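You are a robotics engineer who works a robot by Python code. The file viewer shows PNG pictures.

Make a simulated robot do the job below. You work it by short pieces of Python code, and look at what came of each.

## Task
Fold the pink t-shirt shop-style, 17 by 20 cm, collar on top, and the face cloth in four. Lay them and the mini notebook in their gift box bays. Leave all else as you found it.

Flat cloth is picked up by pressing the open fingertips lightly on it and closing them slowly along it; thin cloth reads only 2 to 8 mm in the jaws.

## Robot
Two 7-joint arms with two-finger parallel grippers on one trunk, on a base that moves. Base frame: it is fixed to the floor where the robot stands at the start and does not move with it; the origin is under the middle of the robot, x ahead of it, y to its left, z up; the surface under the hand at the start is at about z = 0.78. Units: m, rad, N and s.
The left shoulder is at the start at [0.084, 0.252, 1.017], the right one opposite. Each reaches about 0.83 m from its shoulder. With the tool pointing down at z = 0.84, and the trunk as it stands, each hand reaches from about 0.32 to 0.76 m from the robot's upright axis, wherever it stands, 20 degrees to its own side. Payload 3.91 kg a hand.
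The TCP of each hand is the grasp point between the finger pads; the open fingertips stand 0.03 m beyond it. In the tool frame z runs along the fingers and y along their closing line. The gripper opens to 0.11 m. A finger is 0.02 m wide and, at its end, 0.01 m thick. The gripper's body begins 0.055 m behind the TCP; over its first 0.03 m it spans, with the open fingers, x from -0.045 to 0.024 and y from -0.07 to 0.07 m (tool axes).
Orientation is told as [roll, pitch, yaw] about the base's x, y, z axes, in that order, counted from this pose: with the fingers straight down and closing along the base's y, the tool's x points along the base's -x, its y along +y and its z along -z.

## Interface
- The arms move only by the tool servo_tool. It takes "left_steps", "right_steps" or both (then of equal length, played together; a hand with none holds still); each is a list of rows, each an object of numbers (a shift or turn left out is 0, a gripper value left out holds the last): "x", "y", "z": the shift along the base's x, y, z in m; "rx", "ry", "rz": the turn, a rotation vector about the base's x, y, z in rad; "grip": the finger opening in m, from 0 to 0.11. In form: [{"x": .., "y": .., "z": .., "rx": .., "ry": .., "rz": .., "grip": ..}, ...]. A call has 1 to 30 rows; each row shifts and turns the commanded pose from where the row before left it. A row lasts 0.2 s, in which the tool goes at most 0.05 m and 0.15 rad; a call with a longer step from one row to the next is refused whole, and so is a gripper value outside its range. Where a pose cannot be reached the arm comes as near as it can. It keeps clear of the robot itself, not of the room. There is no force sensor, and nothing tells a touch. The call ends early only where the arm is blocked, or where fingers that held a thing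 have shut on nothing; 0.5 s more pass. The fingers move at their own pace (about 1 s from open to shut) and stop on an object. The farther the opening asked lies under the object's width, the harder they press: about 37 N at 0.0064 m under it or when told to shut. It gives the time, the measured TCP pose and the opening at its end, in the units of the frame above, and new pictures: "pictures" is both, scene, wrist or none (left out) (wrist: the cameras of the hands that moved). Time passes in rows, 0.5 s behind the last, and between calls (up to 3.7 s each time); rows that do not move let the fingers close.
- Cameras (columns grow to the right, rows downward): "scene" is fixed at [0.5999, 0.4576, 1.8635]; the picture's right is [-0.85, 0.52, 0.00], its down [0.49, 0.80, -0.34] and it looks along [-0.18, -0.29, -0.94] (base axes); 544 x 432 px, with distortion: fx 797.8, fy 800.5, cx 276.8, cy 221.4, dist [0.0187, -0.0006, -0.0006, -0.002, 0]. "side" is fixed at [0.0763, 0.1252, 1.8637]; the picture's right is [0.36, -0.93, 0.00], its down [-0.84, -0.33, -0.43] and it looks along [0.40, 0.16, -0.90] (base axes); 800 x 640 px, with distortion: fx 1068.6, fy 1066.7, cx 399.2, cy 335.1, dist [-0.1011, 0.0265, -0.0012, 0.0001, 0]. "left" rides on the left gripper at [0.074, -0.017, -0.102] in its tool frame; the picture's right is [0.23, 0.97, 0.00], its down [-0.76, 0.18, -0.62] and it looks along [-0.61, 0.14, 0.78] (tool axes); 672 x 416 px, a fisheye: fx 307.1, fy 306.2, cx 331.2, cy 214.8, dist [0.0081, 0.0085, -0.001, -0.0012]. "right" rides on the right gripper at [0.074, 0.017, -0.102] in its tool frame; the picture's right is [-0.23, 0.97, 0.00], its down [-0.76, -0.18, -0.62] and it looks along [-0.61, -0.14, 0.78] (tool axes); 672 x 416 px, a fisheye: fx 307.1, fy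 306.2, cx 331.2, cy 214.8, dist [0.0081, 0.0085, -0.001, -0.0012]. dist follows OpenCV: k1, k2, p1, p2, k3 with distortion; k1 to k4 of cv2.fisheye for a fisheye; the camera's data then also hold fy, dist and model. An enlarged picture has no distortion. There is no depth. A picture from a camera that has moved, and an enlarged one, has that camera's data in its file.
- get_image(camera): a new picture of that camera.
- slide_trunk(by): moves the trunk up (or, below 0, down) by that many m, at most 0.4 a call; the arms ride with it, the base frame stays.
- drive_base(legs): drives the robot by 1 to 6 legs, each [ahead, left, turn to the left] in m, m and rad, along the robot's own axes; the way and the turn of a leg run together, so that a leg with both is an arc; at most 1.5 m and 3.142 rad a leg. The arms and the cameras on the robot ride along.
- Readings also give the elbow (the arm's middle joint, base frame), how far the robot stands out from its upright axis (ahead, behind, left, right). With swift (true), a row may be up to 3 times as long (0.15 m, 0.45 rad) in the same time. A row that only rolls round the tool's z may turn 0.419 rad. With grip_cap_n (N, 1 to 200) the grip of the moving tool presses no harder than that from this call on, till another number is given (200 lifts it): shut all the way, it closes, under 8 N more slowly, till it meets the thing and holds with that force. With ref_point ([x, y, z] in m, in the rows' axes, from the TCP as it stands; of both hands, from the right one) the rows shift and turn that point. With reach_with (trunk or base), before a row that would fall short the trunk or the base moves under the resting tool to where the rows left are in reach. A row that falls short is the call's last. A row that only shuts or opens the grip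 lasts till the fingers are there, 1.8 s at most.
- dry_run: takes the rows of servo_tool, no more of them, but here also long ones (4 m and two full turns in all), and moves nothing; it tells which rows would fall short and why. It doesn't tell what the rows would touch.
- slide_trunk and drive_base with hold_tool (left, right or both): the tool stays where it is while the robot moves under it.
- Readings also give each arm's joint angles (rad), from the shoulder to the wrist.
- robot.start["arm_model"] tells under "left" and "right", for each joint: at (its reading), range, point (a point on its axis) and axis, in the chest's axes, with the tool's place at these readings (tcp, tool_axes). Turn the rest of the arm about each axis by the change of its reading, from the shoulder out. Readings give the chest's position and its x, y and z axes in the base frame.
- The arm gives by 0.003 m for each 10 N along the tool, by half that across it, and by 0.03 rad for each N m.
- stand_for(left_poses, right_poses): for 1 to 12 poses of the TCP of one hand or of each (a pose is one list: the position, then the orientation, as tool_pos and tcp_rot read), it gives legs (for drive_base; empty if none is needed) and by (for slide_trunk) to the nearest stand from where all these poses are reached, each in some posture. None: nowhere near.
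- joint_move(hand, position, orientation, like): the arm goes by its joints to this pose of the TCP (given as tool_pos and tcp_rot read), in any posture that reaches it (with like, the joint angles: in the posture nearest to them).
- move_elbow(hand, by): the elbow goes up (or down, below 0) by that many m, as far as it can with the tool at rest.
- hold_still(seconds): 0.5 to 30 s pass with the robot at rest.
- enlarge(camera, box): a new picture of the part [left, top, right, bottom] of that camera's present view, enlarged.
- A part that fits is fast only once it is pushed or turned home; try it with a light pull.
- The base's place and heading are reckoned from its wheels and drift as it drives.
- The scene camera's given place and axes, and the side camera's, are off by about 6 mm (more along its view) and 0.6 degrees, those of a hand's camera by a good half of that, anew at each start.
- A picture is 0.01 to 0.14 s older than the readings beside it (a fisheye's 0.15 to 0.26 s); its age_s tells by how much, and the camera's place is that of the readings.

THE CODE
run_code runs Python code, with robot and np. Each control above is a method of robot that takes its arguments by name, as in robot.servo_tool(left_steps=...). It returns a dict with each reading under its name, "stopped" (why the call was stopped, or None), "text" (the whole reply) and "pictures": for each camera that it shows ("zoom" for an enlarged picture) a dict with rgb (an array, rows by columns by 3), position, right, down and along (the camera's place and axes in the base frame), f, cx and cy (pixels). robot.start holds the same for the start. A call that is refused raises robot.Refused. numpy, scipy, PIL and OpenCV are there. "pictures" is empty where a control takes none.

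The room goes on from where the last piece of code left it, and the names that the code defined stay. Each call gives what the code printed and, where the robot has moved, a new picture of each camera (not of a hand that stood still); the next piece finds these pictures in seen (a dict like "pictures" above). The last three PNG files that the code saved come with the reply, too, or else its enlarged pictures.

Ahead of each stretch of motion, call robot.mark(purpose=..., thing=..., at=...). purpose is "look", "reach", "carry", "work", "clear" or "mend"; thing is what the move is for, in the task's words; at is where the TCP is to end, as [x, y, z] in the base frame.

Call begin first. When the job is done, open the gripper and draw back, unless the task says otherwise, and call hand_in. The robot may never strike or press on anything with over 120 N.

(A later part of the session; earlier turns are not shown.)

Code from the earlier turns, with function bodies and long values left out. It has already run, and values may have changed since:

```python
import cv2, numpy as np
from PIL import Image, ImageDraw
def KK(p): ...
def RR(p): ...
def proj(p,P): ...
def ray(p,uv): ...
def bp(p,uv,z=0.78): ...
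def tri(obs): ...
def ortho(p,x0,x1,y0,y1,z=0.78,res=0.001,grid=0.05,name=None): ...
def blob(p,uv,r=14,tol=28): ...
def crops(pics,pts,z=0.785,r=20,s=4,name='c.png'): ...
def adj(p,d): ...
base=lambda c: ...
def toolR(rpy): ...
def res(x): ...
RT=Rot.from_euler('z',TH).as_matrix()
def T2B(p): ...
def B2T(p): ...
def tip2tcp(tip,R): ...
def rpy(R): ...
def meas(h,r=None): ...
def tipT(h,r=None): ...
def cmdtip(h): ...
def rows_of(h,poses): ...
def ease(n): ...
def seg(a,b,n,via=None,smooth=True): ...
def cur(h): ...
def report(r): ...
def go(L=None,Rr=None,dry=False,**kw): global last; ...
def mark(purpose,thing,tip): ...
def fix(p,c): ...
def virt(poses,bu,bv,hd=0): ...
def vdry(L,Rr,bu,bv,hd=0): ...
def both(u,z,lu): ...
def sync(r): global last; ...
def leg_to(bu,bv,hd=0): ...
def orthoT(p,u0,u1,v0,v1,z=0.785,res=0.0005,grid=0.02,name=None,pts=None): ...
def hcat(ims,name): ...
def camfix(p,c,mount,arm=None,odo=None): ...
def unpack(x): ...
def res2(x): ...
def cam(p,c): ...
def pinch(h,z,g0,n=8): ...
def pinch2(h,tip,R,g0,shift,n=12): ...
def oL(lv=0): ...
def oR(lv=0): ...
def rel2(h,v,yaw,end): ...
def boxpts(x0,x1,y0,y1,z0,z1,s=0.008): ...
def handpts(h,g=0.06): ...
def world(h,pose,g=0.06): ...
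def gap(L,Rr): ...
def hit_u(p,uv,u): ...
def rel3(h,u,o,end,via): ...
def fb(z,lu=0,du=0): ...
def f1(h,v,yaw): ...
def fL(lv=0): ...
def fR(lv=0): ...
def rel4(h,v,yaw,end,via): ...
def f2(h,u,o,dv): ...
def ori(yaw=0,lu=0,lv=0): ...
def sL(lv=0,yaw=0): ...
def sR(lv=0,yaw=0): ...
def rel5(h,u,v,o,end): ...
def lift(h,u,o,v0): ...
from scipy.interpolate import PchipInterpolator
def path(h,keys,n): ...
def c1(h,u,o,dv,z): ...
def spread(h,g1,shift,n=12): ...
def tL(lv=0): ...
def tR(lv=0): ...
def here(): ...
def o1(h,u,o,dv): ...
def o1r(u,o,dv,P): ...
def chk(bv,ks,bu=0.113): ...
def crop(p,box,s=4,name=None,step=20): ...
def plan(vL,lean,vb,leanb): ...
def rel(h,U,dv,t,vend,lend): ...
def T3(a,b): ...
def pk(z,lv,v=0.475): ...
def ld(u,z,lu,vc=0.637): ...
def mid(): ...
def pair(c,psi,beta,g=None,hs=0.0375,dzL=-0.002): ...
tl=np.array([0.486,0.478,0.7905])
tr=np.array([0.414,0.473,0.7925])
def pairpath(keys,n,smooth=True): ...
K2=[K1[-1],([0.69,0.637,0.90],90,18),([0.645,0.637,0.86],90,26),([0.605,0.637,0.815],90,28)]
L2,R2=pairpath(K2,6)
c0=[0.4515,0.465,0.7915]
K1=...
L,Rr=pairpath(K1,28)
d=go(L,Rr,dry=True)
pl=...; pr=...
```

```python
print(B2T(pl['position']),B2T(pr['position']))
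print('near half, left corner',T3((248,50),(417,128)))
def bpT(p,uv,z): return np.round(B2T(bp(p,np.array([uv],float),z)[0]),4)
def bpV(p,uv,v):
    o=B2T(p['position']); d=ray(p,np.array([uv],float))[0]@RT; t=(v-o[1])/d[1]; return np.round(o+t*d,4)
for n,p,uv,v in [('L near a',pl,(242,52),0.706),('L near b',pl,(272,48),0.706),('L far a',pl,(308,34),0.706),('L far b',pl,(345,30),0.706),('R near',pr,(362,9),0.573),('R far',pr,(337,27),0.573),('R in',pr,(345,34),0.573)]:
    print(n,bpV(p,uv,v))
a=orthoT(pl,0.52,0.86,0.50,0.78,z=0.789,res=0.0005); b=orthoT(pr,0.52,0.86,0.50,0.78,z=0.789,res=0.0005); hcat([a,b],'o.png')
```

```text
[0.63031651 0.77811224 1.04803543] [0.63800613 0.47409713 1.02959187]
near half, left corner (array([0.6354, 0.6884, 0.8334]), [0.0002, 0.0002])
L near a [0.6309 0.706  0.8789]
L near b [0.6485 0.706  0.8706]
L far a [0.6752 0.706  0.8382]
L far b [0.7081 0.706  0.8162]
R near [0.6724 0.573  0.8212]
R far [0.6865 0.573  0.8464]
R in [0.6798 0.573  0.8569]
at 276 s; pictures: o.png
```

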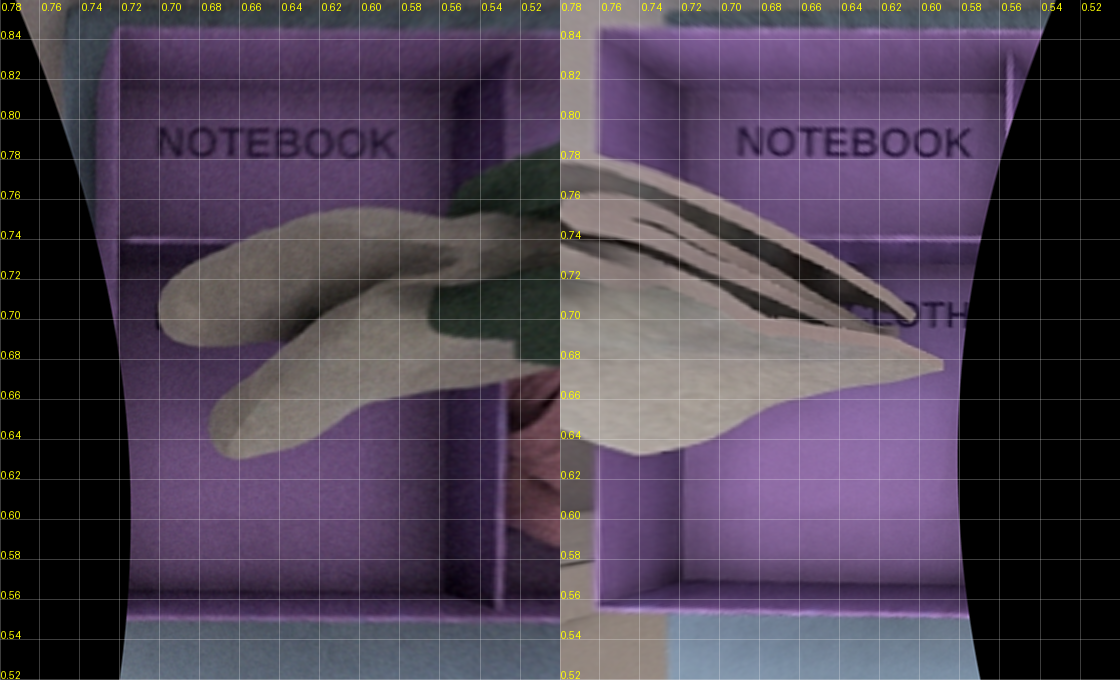

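```python
V=0.637
Ka=[([0.675,V,0.945],90,15),([0.735,V,0.948],90,24),([0.768,V,0.935],90,28),([0.770,V,0.917],90,29)]
Kb=[Ka[-1],([0.725,V,0.914],90,30),([0.685,V,0.90],90,30),([0.65,V,0.877],90,30),([0.625,V,0.855],90,30),([0.606,V,0.822],90,30)]
La,Ra=pairpath(Ka,10); Lb,Rb=pairpath(Kb,16)
d=go(La+Lb,Ra+Rb,dry=True)
for h,P_ in(('left',La+Lb),('right',Ra+Rb)):
    W=world(h,(P_[-1][0],P_[-1][1],0.03)); body=W[np.linalg.norm(W-P_[-1][0],axis=1)>0.06]
    print(h,'max u',max(world(h,p)[:,0].max() for p in P_),'lowest body',np.round(body[body[:,2].argmin()],3))
    m=(W[:,0]>0.555)&(W[:,0]<0.57); print('  over near rim, lowest z',W[m][:,2].min())
```

```text
[(np.float64(0.016), np.float64(0.034)), (np.float64(0.016), np.float64(0.034))] every row is in reach
left max u 0.8048172838529358 lowest body [0.504 0.724 0.852]
  over near rim, lowest z 0.8231953258254875
right max u 0.8087059260745532 lowest body [0.511 0.543 0.846]
  over near rim, lowest z 0.8305958635446851
at 277 s; pictures: scene, side
```

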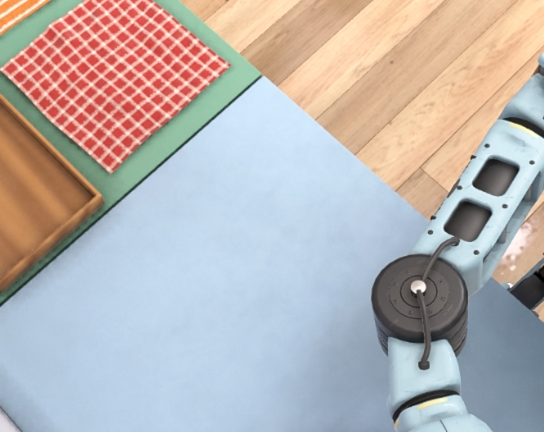

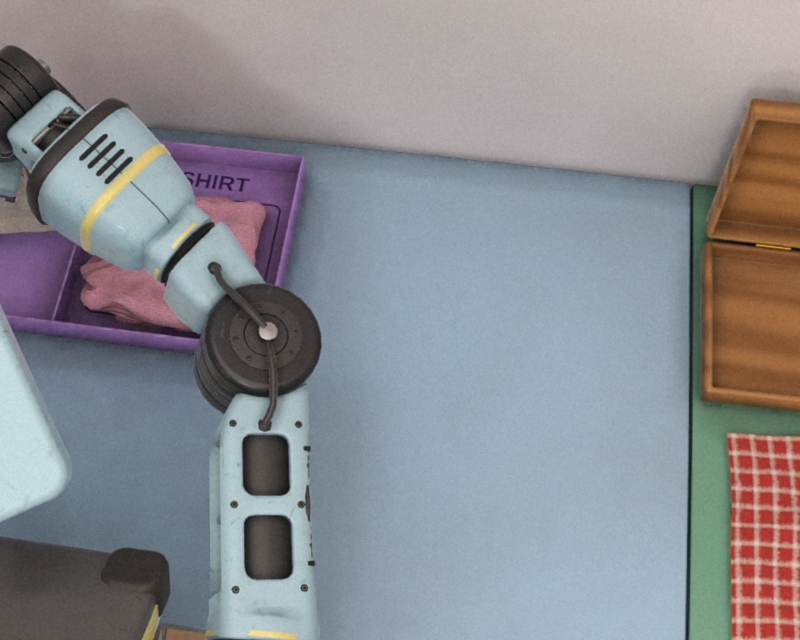

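```python
mark('carry','face cloth',[0.606,V,0.822])
r=go(La,Ra)
pl=cam(robot.get_image(camera='left')['pictures']['left'],'left'); pr=cam(robot.get_image(camera='right')['pictures']['right'],'right')
hcat([crop(pl,(160,0,520,270),2),crop(pr,(160,0,520,270),2)],'c.png')
```

```text
t 279.5 stopped None
left tip [0.7676 0.6811 0.9143] err mm [ 0.5 -0.4 -0.7] rot err [-0.    -0.     0.002] w 0.0079 elbow [0.404 0.895 1.072]
right tip [0.77   0.5998 0.9174] err mm [0.2 0.3 0.5] rot err [-0.003  0.005  0.005] w 0.007 elbow [0.442 0.314 1.041]
at 280 s; pictures: scene, right, left, side, c.png
```

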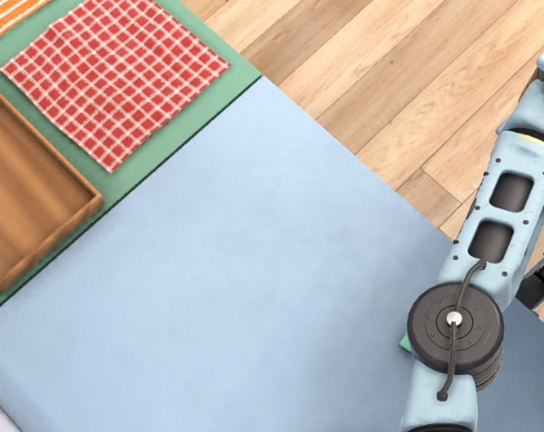

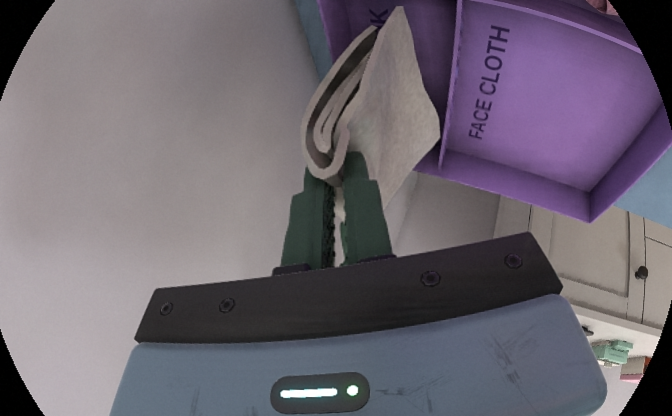

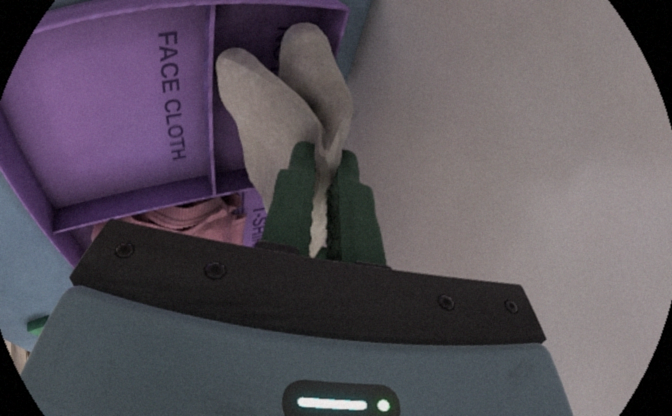

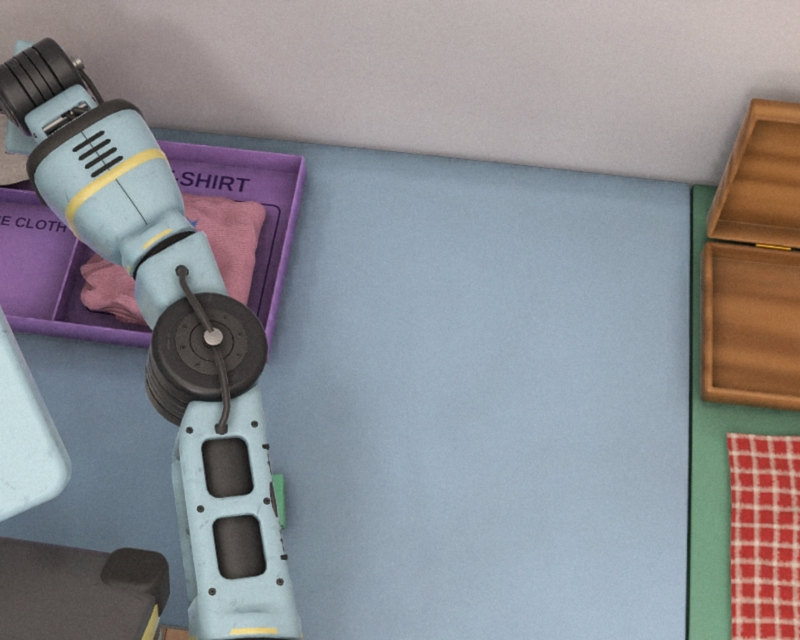

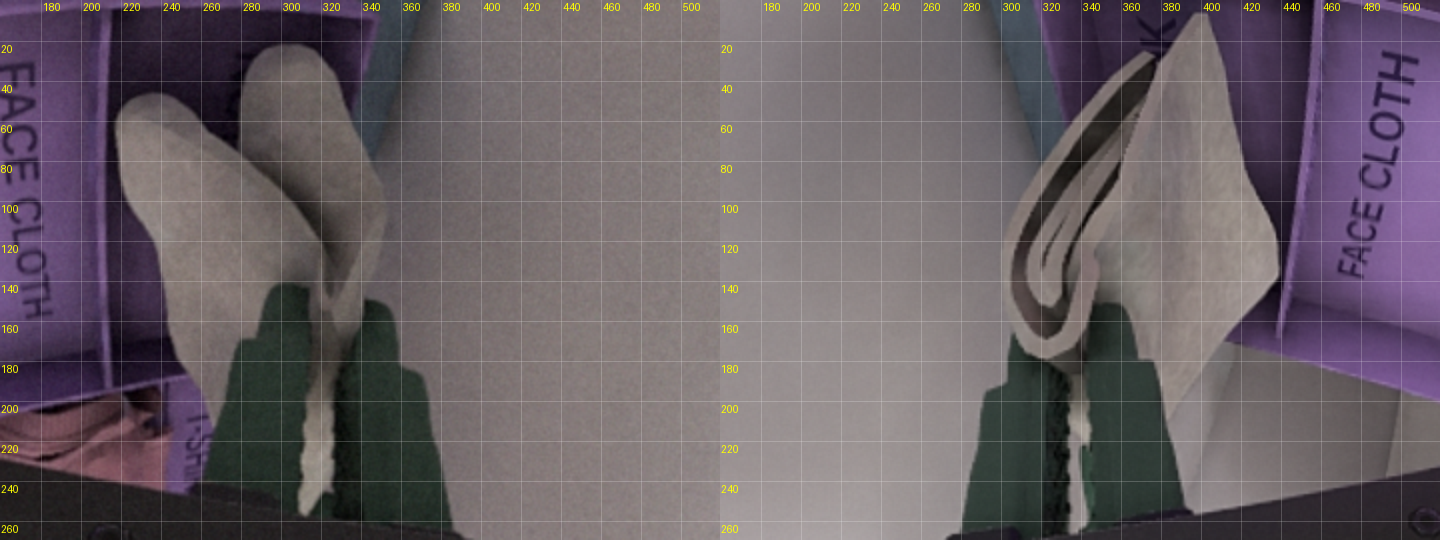

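```python
Kb=[Ka[-1],([0.728,V,0.913],90,30),([0.687,V,0.897],90,30),([0.652,V,0.873],90,30),([0.628,V,0.848],90,30)]
Lb,Rb=pairpath(Kb,14)
r=go(Lb,Rb)
pl=cam(robot.get_image(camera='left')['pictures']['left'],'left'); pr=cam(robot.get_image(camera='right')['pictures']['right'],'right')
hcat([crop(pl,(200,0,560,270),2),crop(pr,(120,0,480,270),2)],'c.png')
a=orthoT(pl,0.52,0.86,0.50,0.78,z=0.80,res=0.0005); b=orthoT(pr,0.52,0.86,0.50,0.78,z=0.80,res=0.0005); hcat([a,b],'o.png')
```

```text
t 283.4 stopped None
left tip [0.6251 0.6803 0.8457] err mm [ 0.1 -1.1 -0.3] rot err [-0.002  0.    -0.001] w 0.0079 elbow [0.335 0.978 1.047]
right tip [0.6277 0.5999 0.848 ] err mm [-0.4  0.3 -0. ] rot err [ 0.003 -0.003  0.001] w 0.007 elbow [0.455 0.211 1.   ]
at 283 s; pictures: scene, right, left, side, c.png, o.png
```

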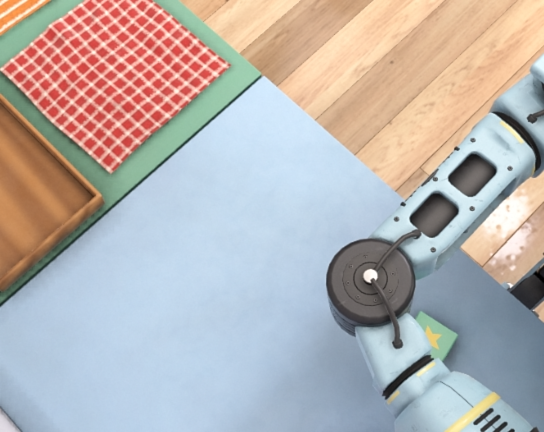

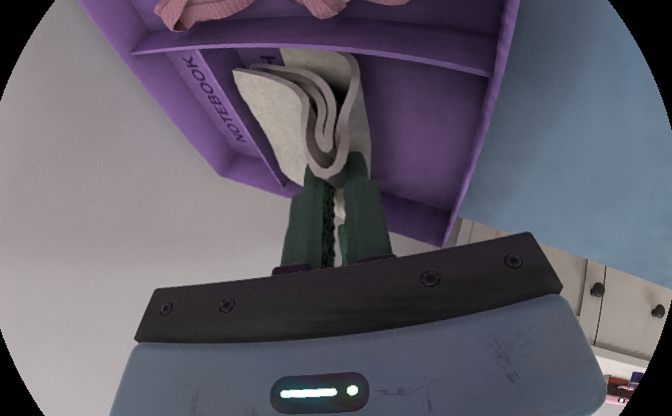

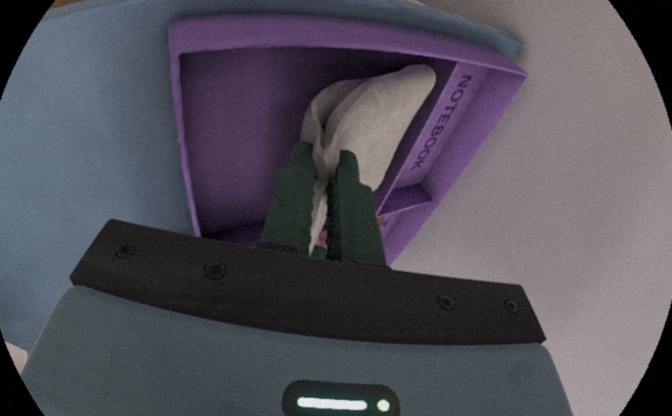

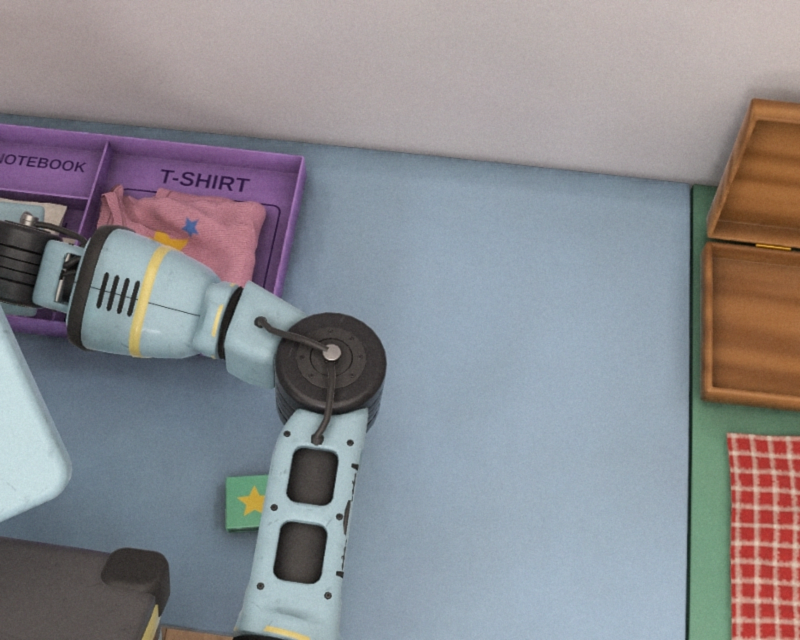

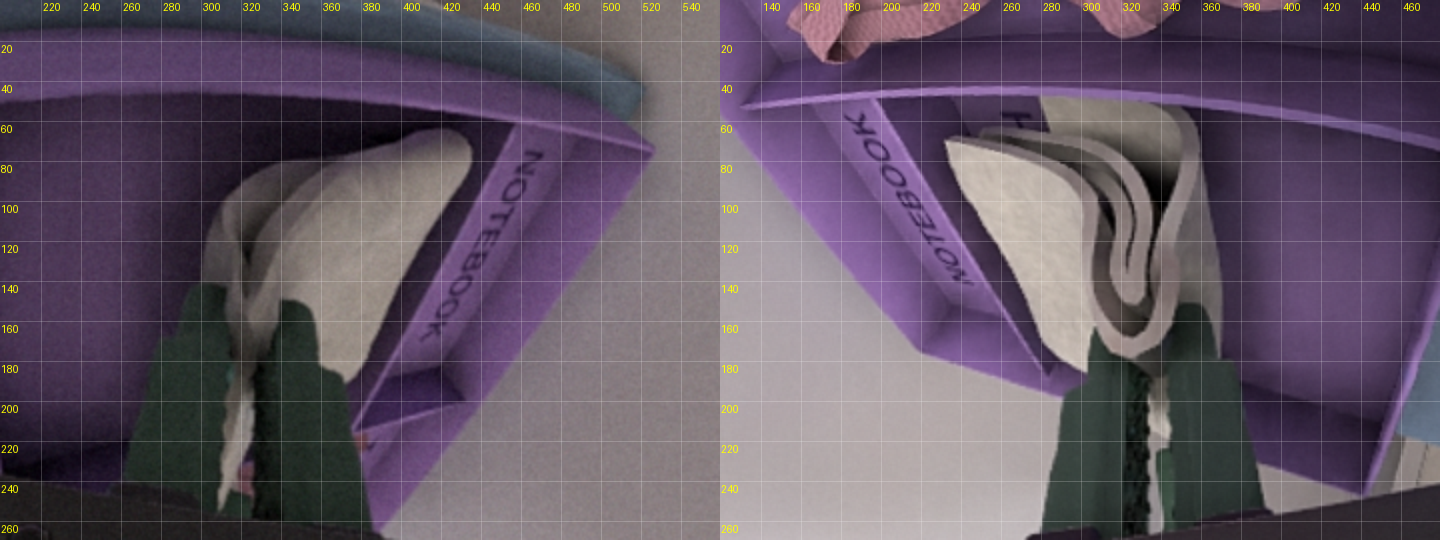

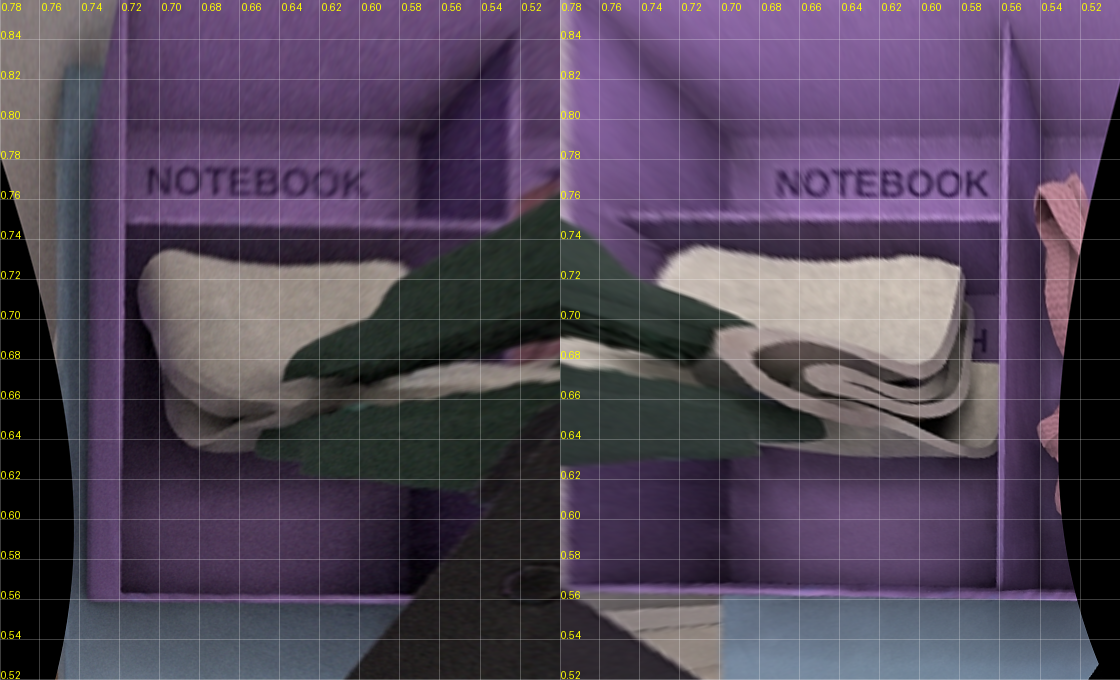

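```python
Kc=[Kb[-1],([0.609,V,0.833],90,26),([0.600,V,0.818],90,20)]
Lc,Rc=pairpath(Kc,6)
r=go(Lc,Rc)
pl=cam(robot.get_image(camera='left')['pictures']['left'],'left'); pr=cam(robot.get_image(camera='right')['pictures']['right'],'right')
hcat([crop(pl,(200,0,560,270),2),crop(pr,(120,0,480,270),2)],'c.png')
a=orthoT(pl,0.52,0.86,0.50,0.78,z=0.80,res=0.0005); b=orthoT(pr,0.52,0.86,0.50,0.78,z=0.80,res=0.0005); hcat([a,b],'o.png')
```

```text
t 285.1 stopped None
left tip [0.5973 0.6807 0.8162] err mm [ 0.1 -0.6  0.1] rot err [-0.001 -0.008 -0.006] w 0.0079 elbow [0.338 0.977 1.044]
right tip [0.5996 0.5998 0.8185] err mm [-0.6  0.1  0.3] rot err [ 0.007 -0.007  0.004] w 0.0069 elbow [0.454 0.211 0.984]
at 285 s; pictures: scene, right, left, side, c.png, o.png
```

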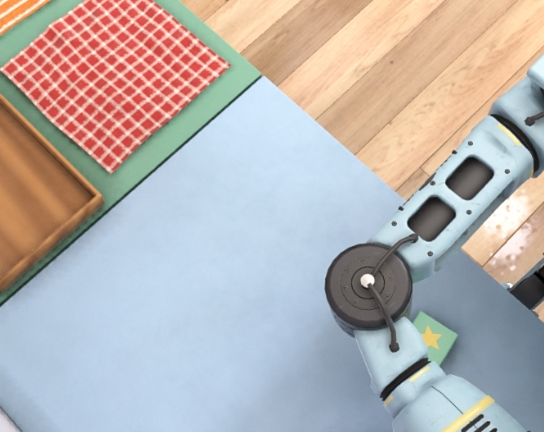

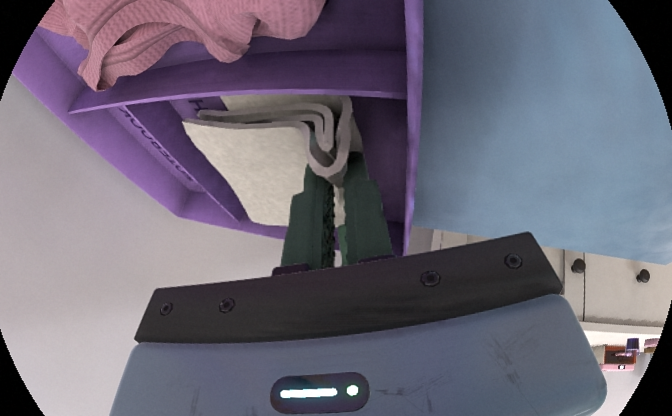

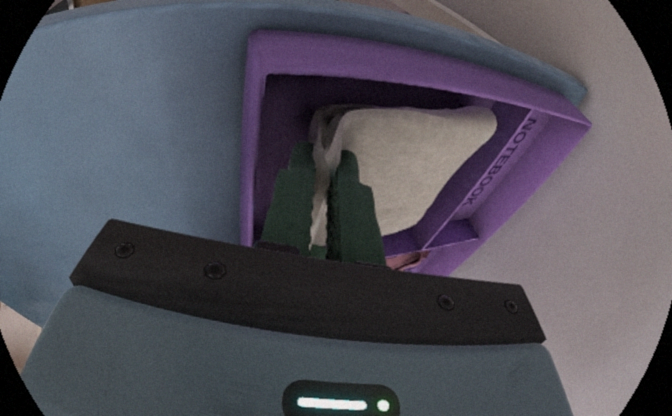

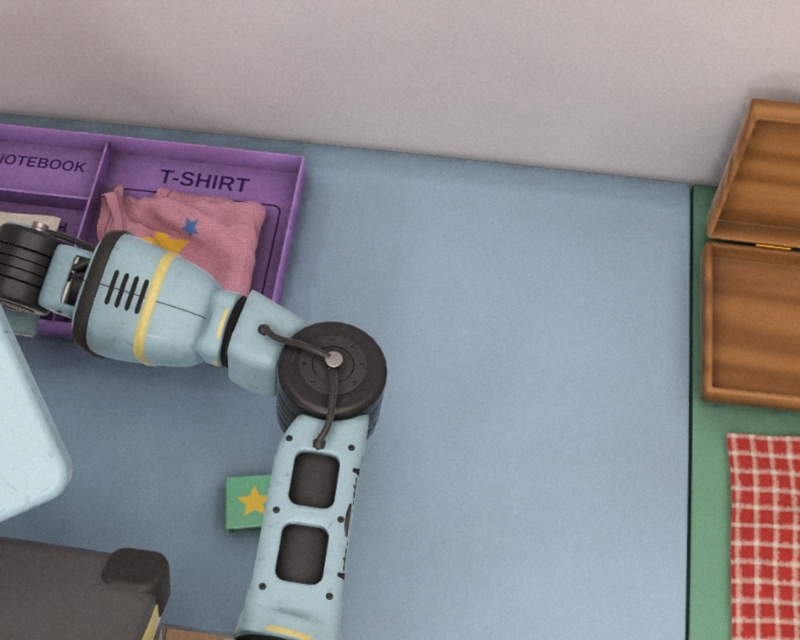

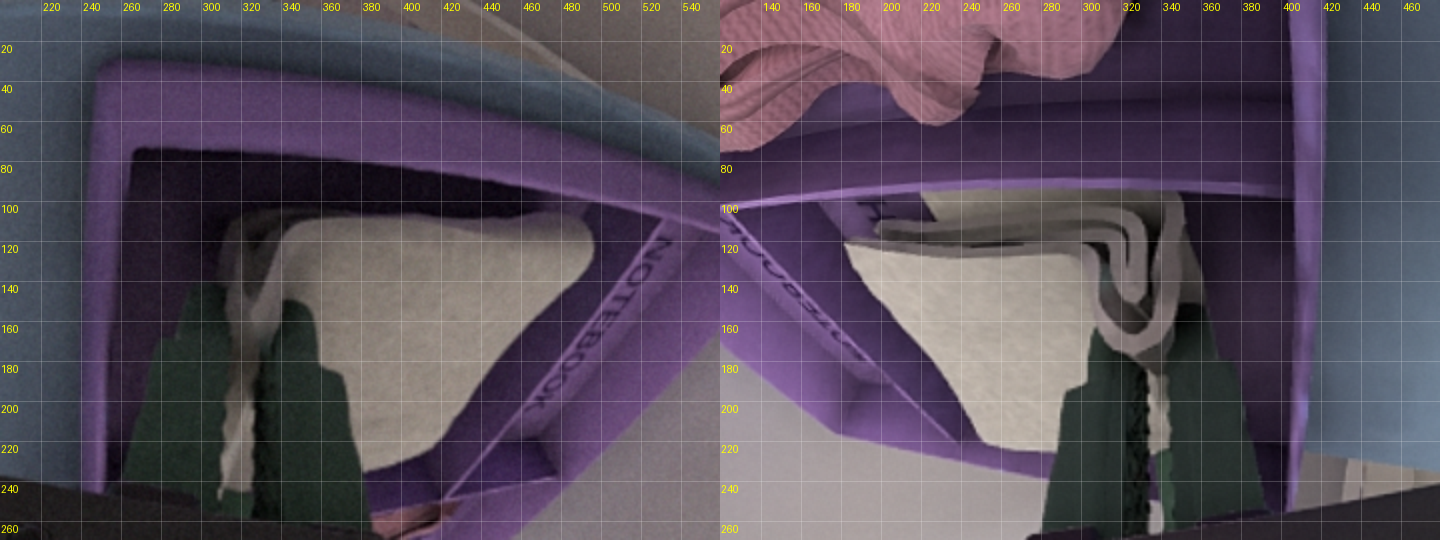

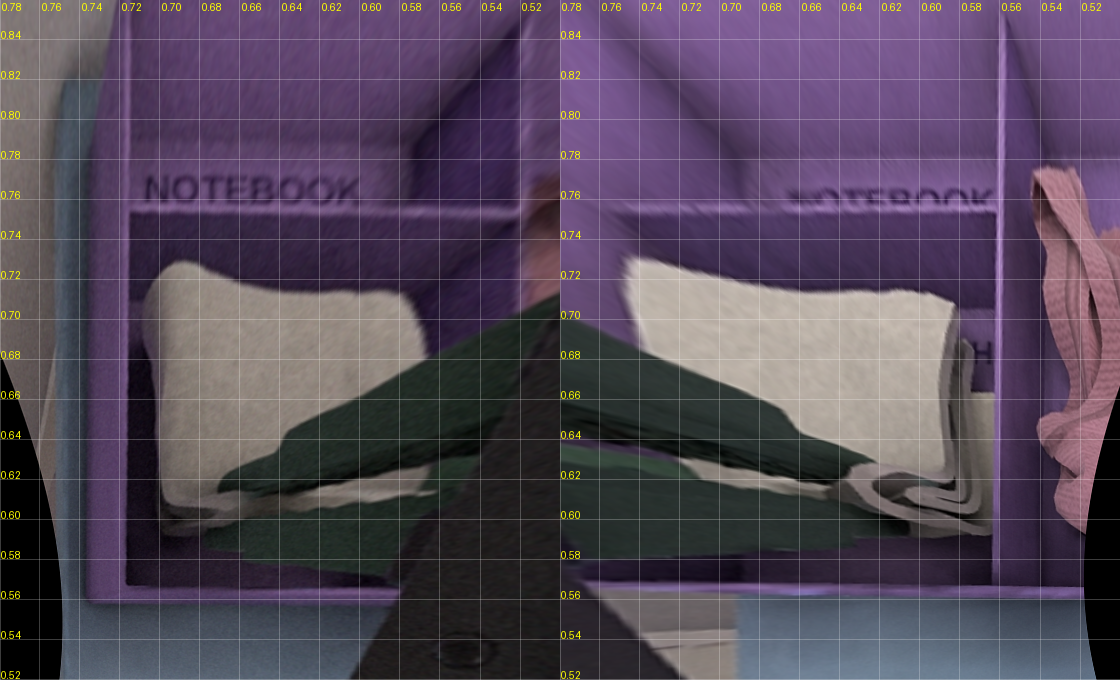

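```python
A0,B0=pair([0.602,V,0.818],90,20,0.024)
L=[(cur('left')[0]+[0.001,0,0],A0[1],0.016),(A0[0],A0[1],0.024),(A0[0]+[0,0,0.002],A0[1],0.024)]
Rr=[(cur('right')[0]+[0.001,0,0],B0[1],0.016),(B0[0],B0[1],0.024),(B0[0]+[0,0,0.002],B0[1],0.024)]
A1,B1=pair([0.585,V,0.905],90,14,0.035,hs=0.06)
L+=seg(L[-1],A1,7,via=[A0[0]+[-0.014,0,0.055]]); Rr+=seg(Rr[-1],B1,7,via=[B0[0]+[-0.014,0,0.055]])
d=go(L,Rr,dry=True)
if 'every row' in d['text']:
    mark('clear','face cloth',[0.585,V,0.905])
    r=go(L,Rr)
    pl=cam(robot.get_image(camera='left')['pictures']['left'],'left'); pr=cam(robot.get_image(camera='right')['pictures']['right'],'right')
    hcat([crop(pl,(220,0,580,270),2),crop(pr,(100,0,460,270),2)],'c.png')
    a=orthoT(pl,0.52,0.86,0.50,0.78,z=0.80,res=0.0005); b=orthoT(pr,0.52,0.86,0.50,0.78,z=0.80,res=0.0005); hcat([a,b],'o.png')
```

```text
[(np.float64(0.016), np.float64(0.019)), (np.float64(0.016), np.float64(0.019))] every row is in reach
t 287.6 stopped None
left tip [0.5829 0.7037 0.9027] err mm [ 1.  -0.2 -0.3] rot err [-0.005  0.003 -0.004] w 0.0337 elbow [0.326 0.982 1.076]
right tip [0.5854 0.5761 0.9056] err mm [ 0.5 -0.9  0.6] rot err [-0.002  0.003 -0.003] w 0.0354 elbow [0.455 0.199 1.029]
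at 288 s; pictures: scene, right, left, side, c.png, o.png
```

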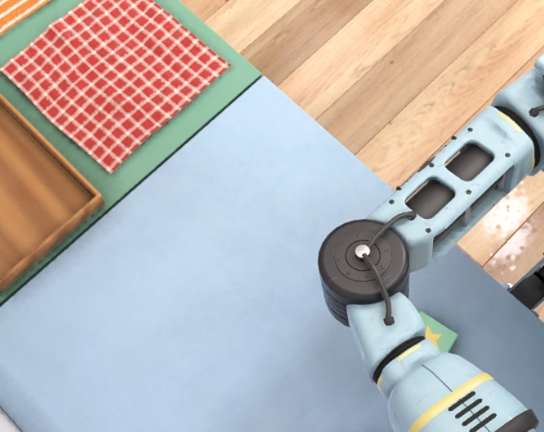

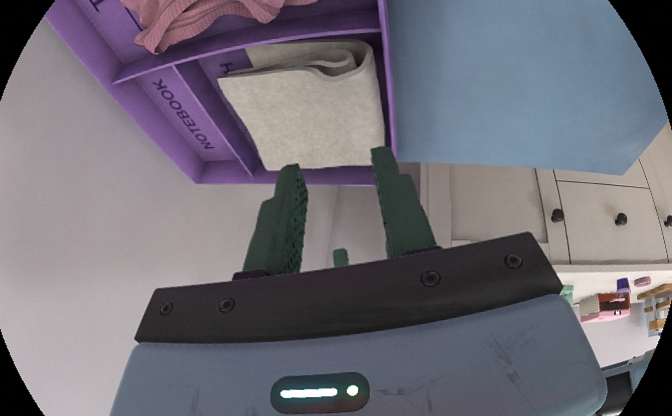

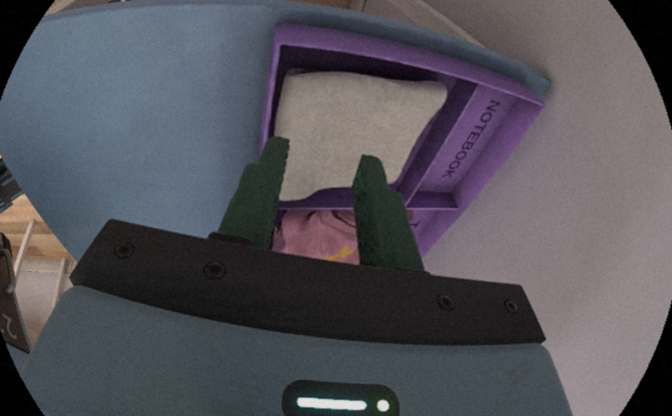

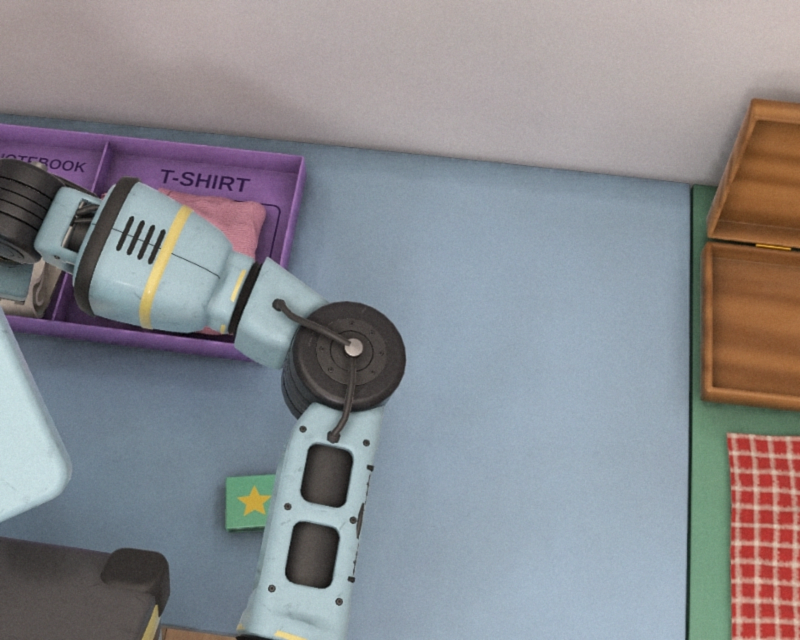

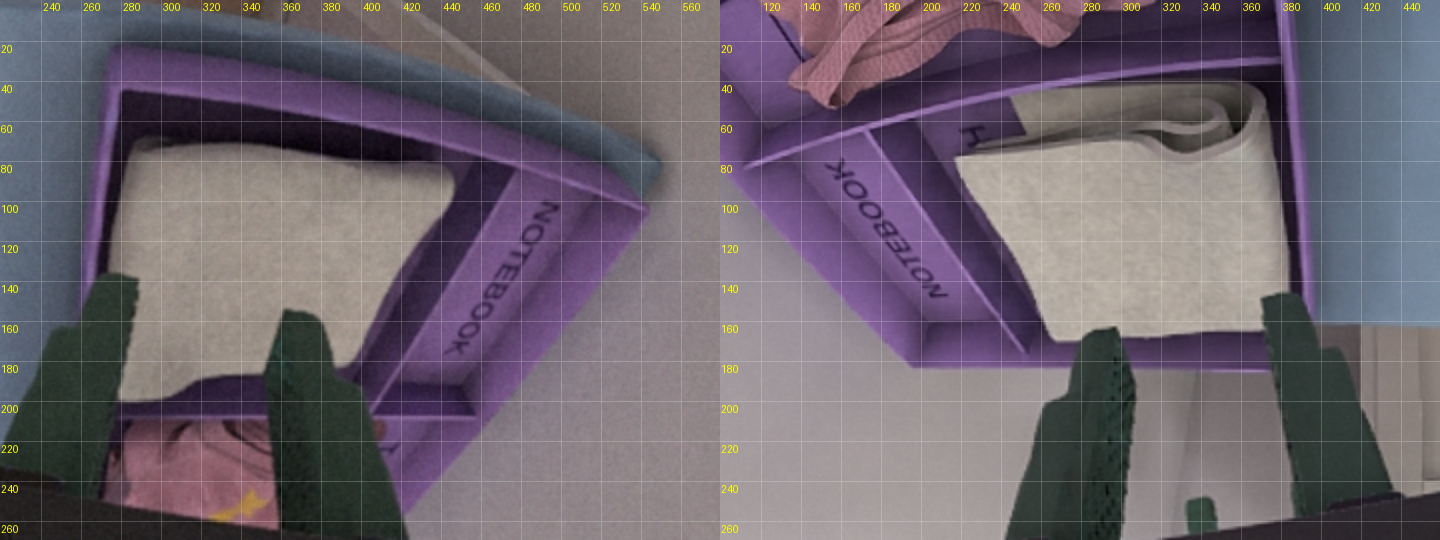

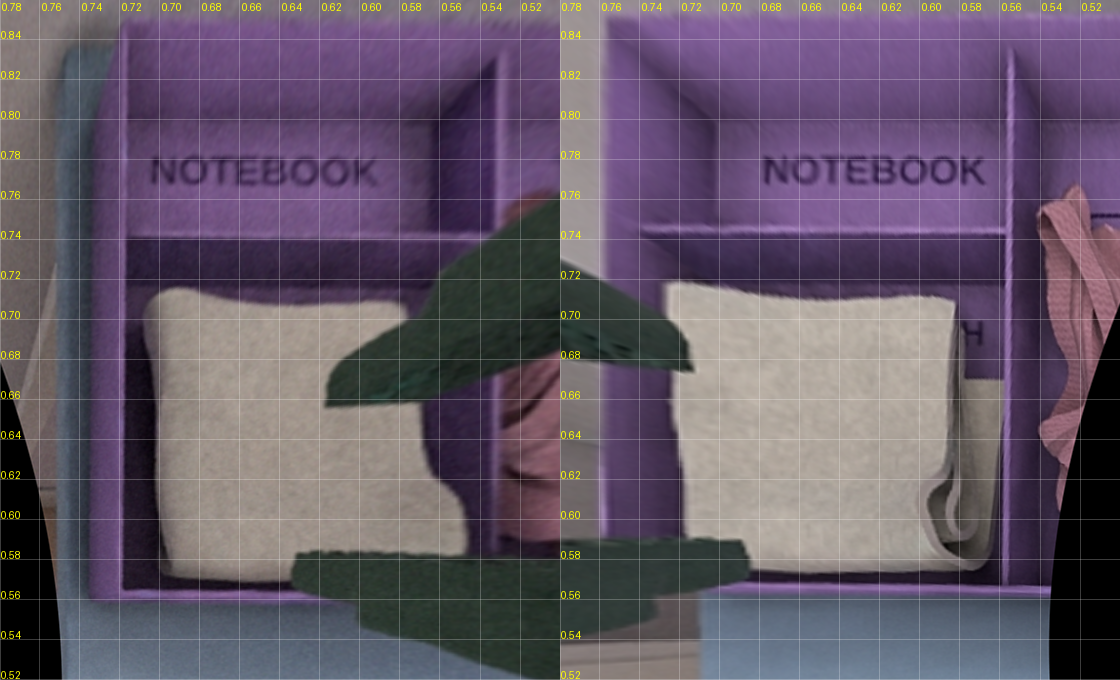

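```python
for n,a_,b_ in [('top R corner',(395,181),(218,78)),('top L corner',(446,92),(266,169)),('bulb top',(292,199),(340,80)),('dip',(335,187),(305,70))]:
    print(n,T3(a_,b_))
print('bottom corner',bpT(pr,(246,48),0.79),'bottom hidden edge',bpT(pr,(252,66),0.79),'bottom nose',bpT(pr,(366,42),0.795))
zl=robot.enlarge(camera='left',box=[250,30,490,230])['pictures']['zoom']
zr=robot.enlarge(camera='right',box=[200,10,410,190])['pictures']['zoom']
zs=robot.enlarge(camera='side',box=[0,230,120,350])['pictures']['zoom']
hcat([Image.fromarray(z['rgb']) for z in (zl,zr,zs)],'z.png')
```

```text
top R corner (array([0.7074, 0.5821, 0.8011]), [0.0003, 0.0003])
top L corner (array([0.7055, 0.7056, 0.8122]), [0.0019, 0.0019])
bulb top (array([0.5933, 0.5799, 0.8263]), [0.0028, 0.0028])
dip (array([0.6305, 0.5824, 0.8102]), [0.0052, 0.0052])
bottom corner [0.6752 0.5645 0.79  ] bottom hidden edge [0.6776 0.5835 0.79  ] bottom nose [0.5794 0.5703 0.795 ]
at 288 s; pictures: none, as the robot has not moved
```

```python
Rp=pair([0,0,0],90,3)[1][1]
Rr=seg(cur('right'),([0.634,0.603,0.815],Rp,0.0),7,via=[[0.63,0.598,0.875]])
Rr=[(p,R,g) for (p,R,_),g in zip(Rr,[0.025,0.015,0.005,0,0,0,0])]
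Rr+=seg(Rr[-1],([0.634,0.603,0.8005],Rp,None),3)
Rr+=seg(Rr[-1],([0.650,0.604,0.8005],Rp,None),5)
d=go(None,Rr,dry=True); print(gap([cur('left')]*len(Rr),Rr).min())
if 'every row' in d['text']:
    mark('mend','face cloth',[0.650,0.604,0.8005])
    r=go(None,Rr)
    pl=cam(robot.get_image(camera='left')['pictures']['left'],'left'); pr=cam(robot.get_image(camera='right')['pictures']['right'],'right')
    hcat([crop(pl,(220,0,580,270),2),crop(pr,(160,0,520,270),2)],'c.png')
    a=orthoT(pl,0.52,0.86,0.50,0.78,z=0.80,res=0.0005); b=orthoT(pr,0.52,0.86,0.50,0.78,z=0.795,res=0.0005); hcat([a,b],'o.png')
```

```text
[(np.float64(0.019), np.float64(0.034))] every row is in reach
0.067
t 290.9 stopped None
left tip [0.5823 0.7036 0.9029] err mm [ 0.4 -0.3 -0.1] rot err [-0.004  0.001 -0.004] w 0.0337 elbow [0.326 0.982 1.077]
right tip [0.6493 0.6043 0.803 ] err mm [-0.6  0.1  2.4] rot err [0.006 0.001 0.006] w 0.0 elbow [0.45  0.272 0.98 ]
at 291 s; pictures: scene, right, side, c.png, o.png
```

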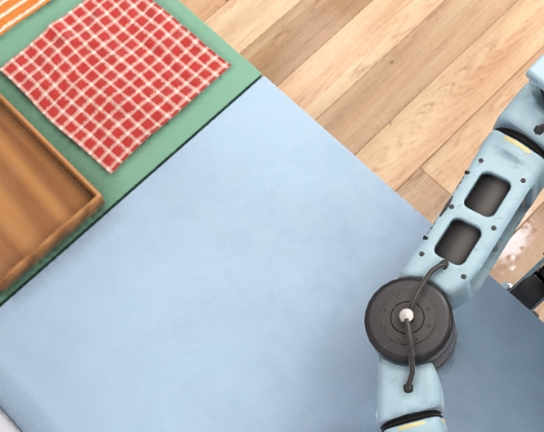

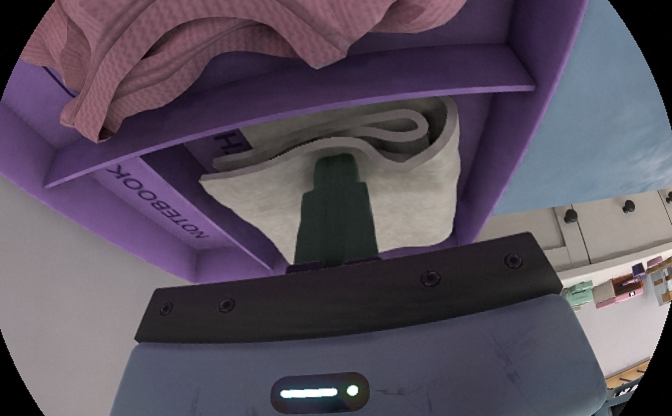

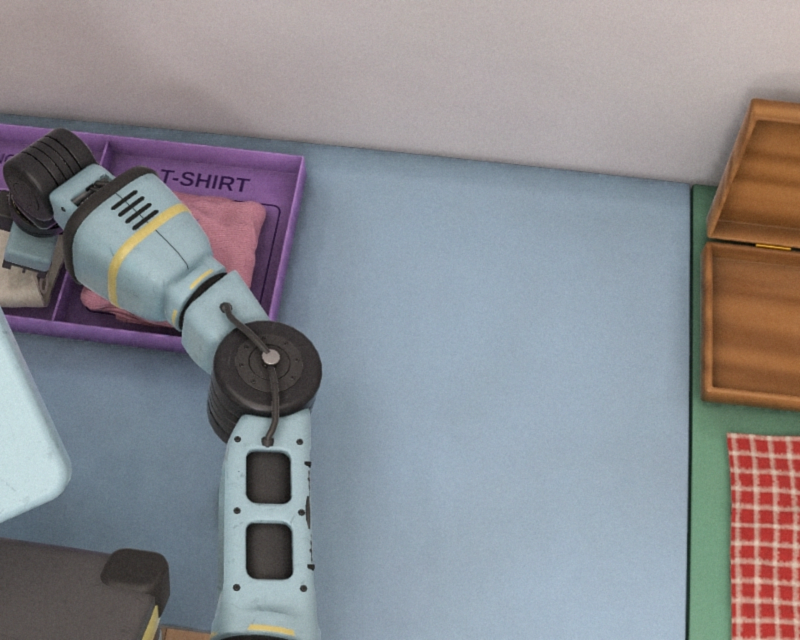

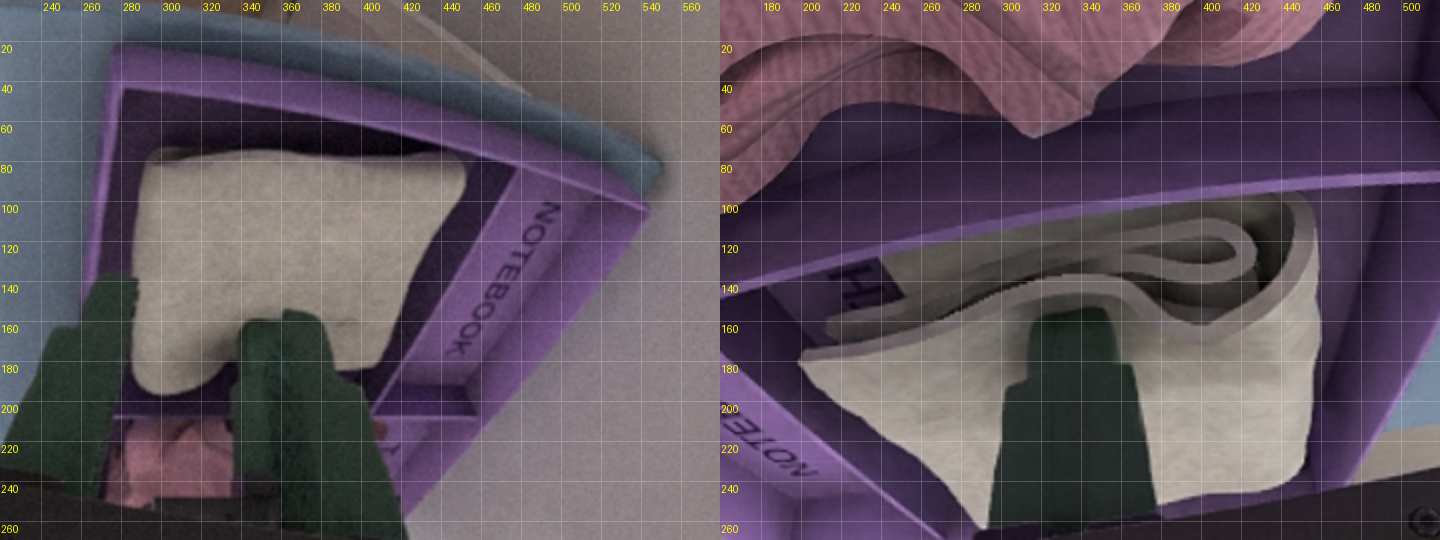

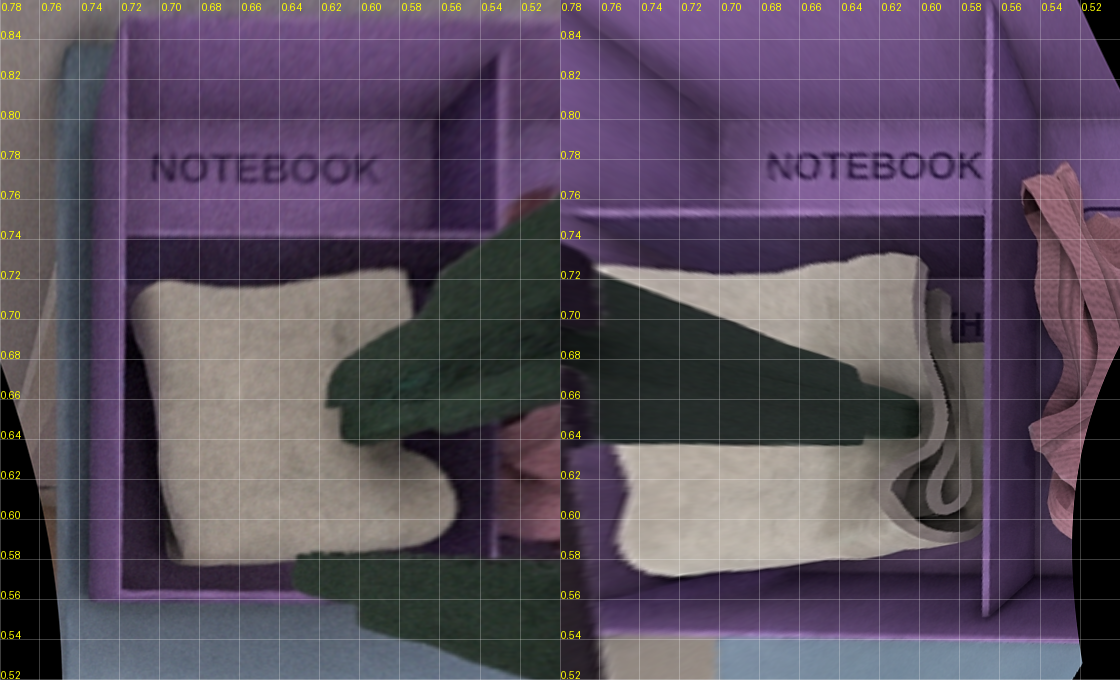

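```python
Rr=seg(cur('right'),([0.649,0.605,0.8085],Rp,None),2)
Rr+=seg(Rr[-1],([0.608,0.605,0.8085],Rp,None),8)
mark('mend','face cloth',[0.608,0.605,0.8085])
r=go(None,Rr)
pl=cam(robot.get_image(camera='left')['pictures']['left'],'left'); pr=cam(robot.get_image(camera='right')['pictures']['right'],'right')
hcat([crop(pl,(220,0,580,270),2),crop(pr,(120,0,480,270),2)],'c.png')
a=orthoT(pl,0.52,0.86,0.50,0.78,z=0.80,res=0.0005); b=orthoT(pr,0.52,0.86,0.50,0.78,z=0.795,res=0.0005); hcat([a,b],'o.png')
```

```text
t 293.2 stopped None
left tip [0.5824 0.7035 0.9028] err mm [ 0.6 -0.3 -0.2] rot err [-0.004  0.003 -0.004] w 0.0337 elbow [0.326 0.982 1.077]
right tip [0.6089 0.6044 0.8088] err mm [ 0.8 -0.7  0.2] rot err [ 0.004 -0.004  0.002] w 0.0 elbow [0.452 0.245 0.975]
at 293 s; pictures: scene, right, side, c.png, o.png
```

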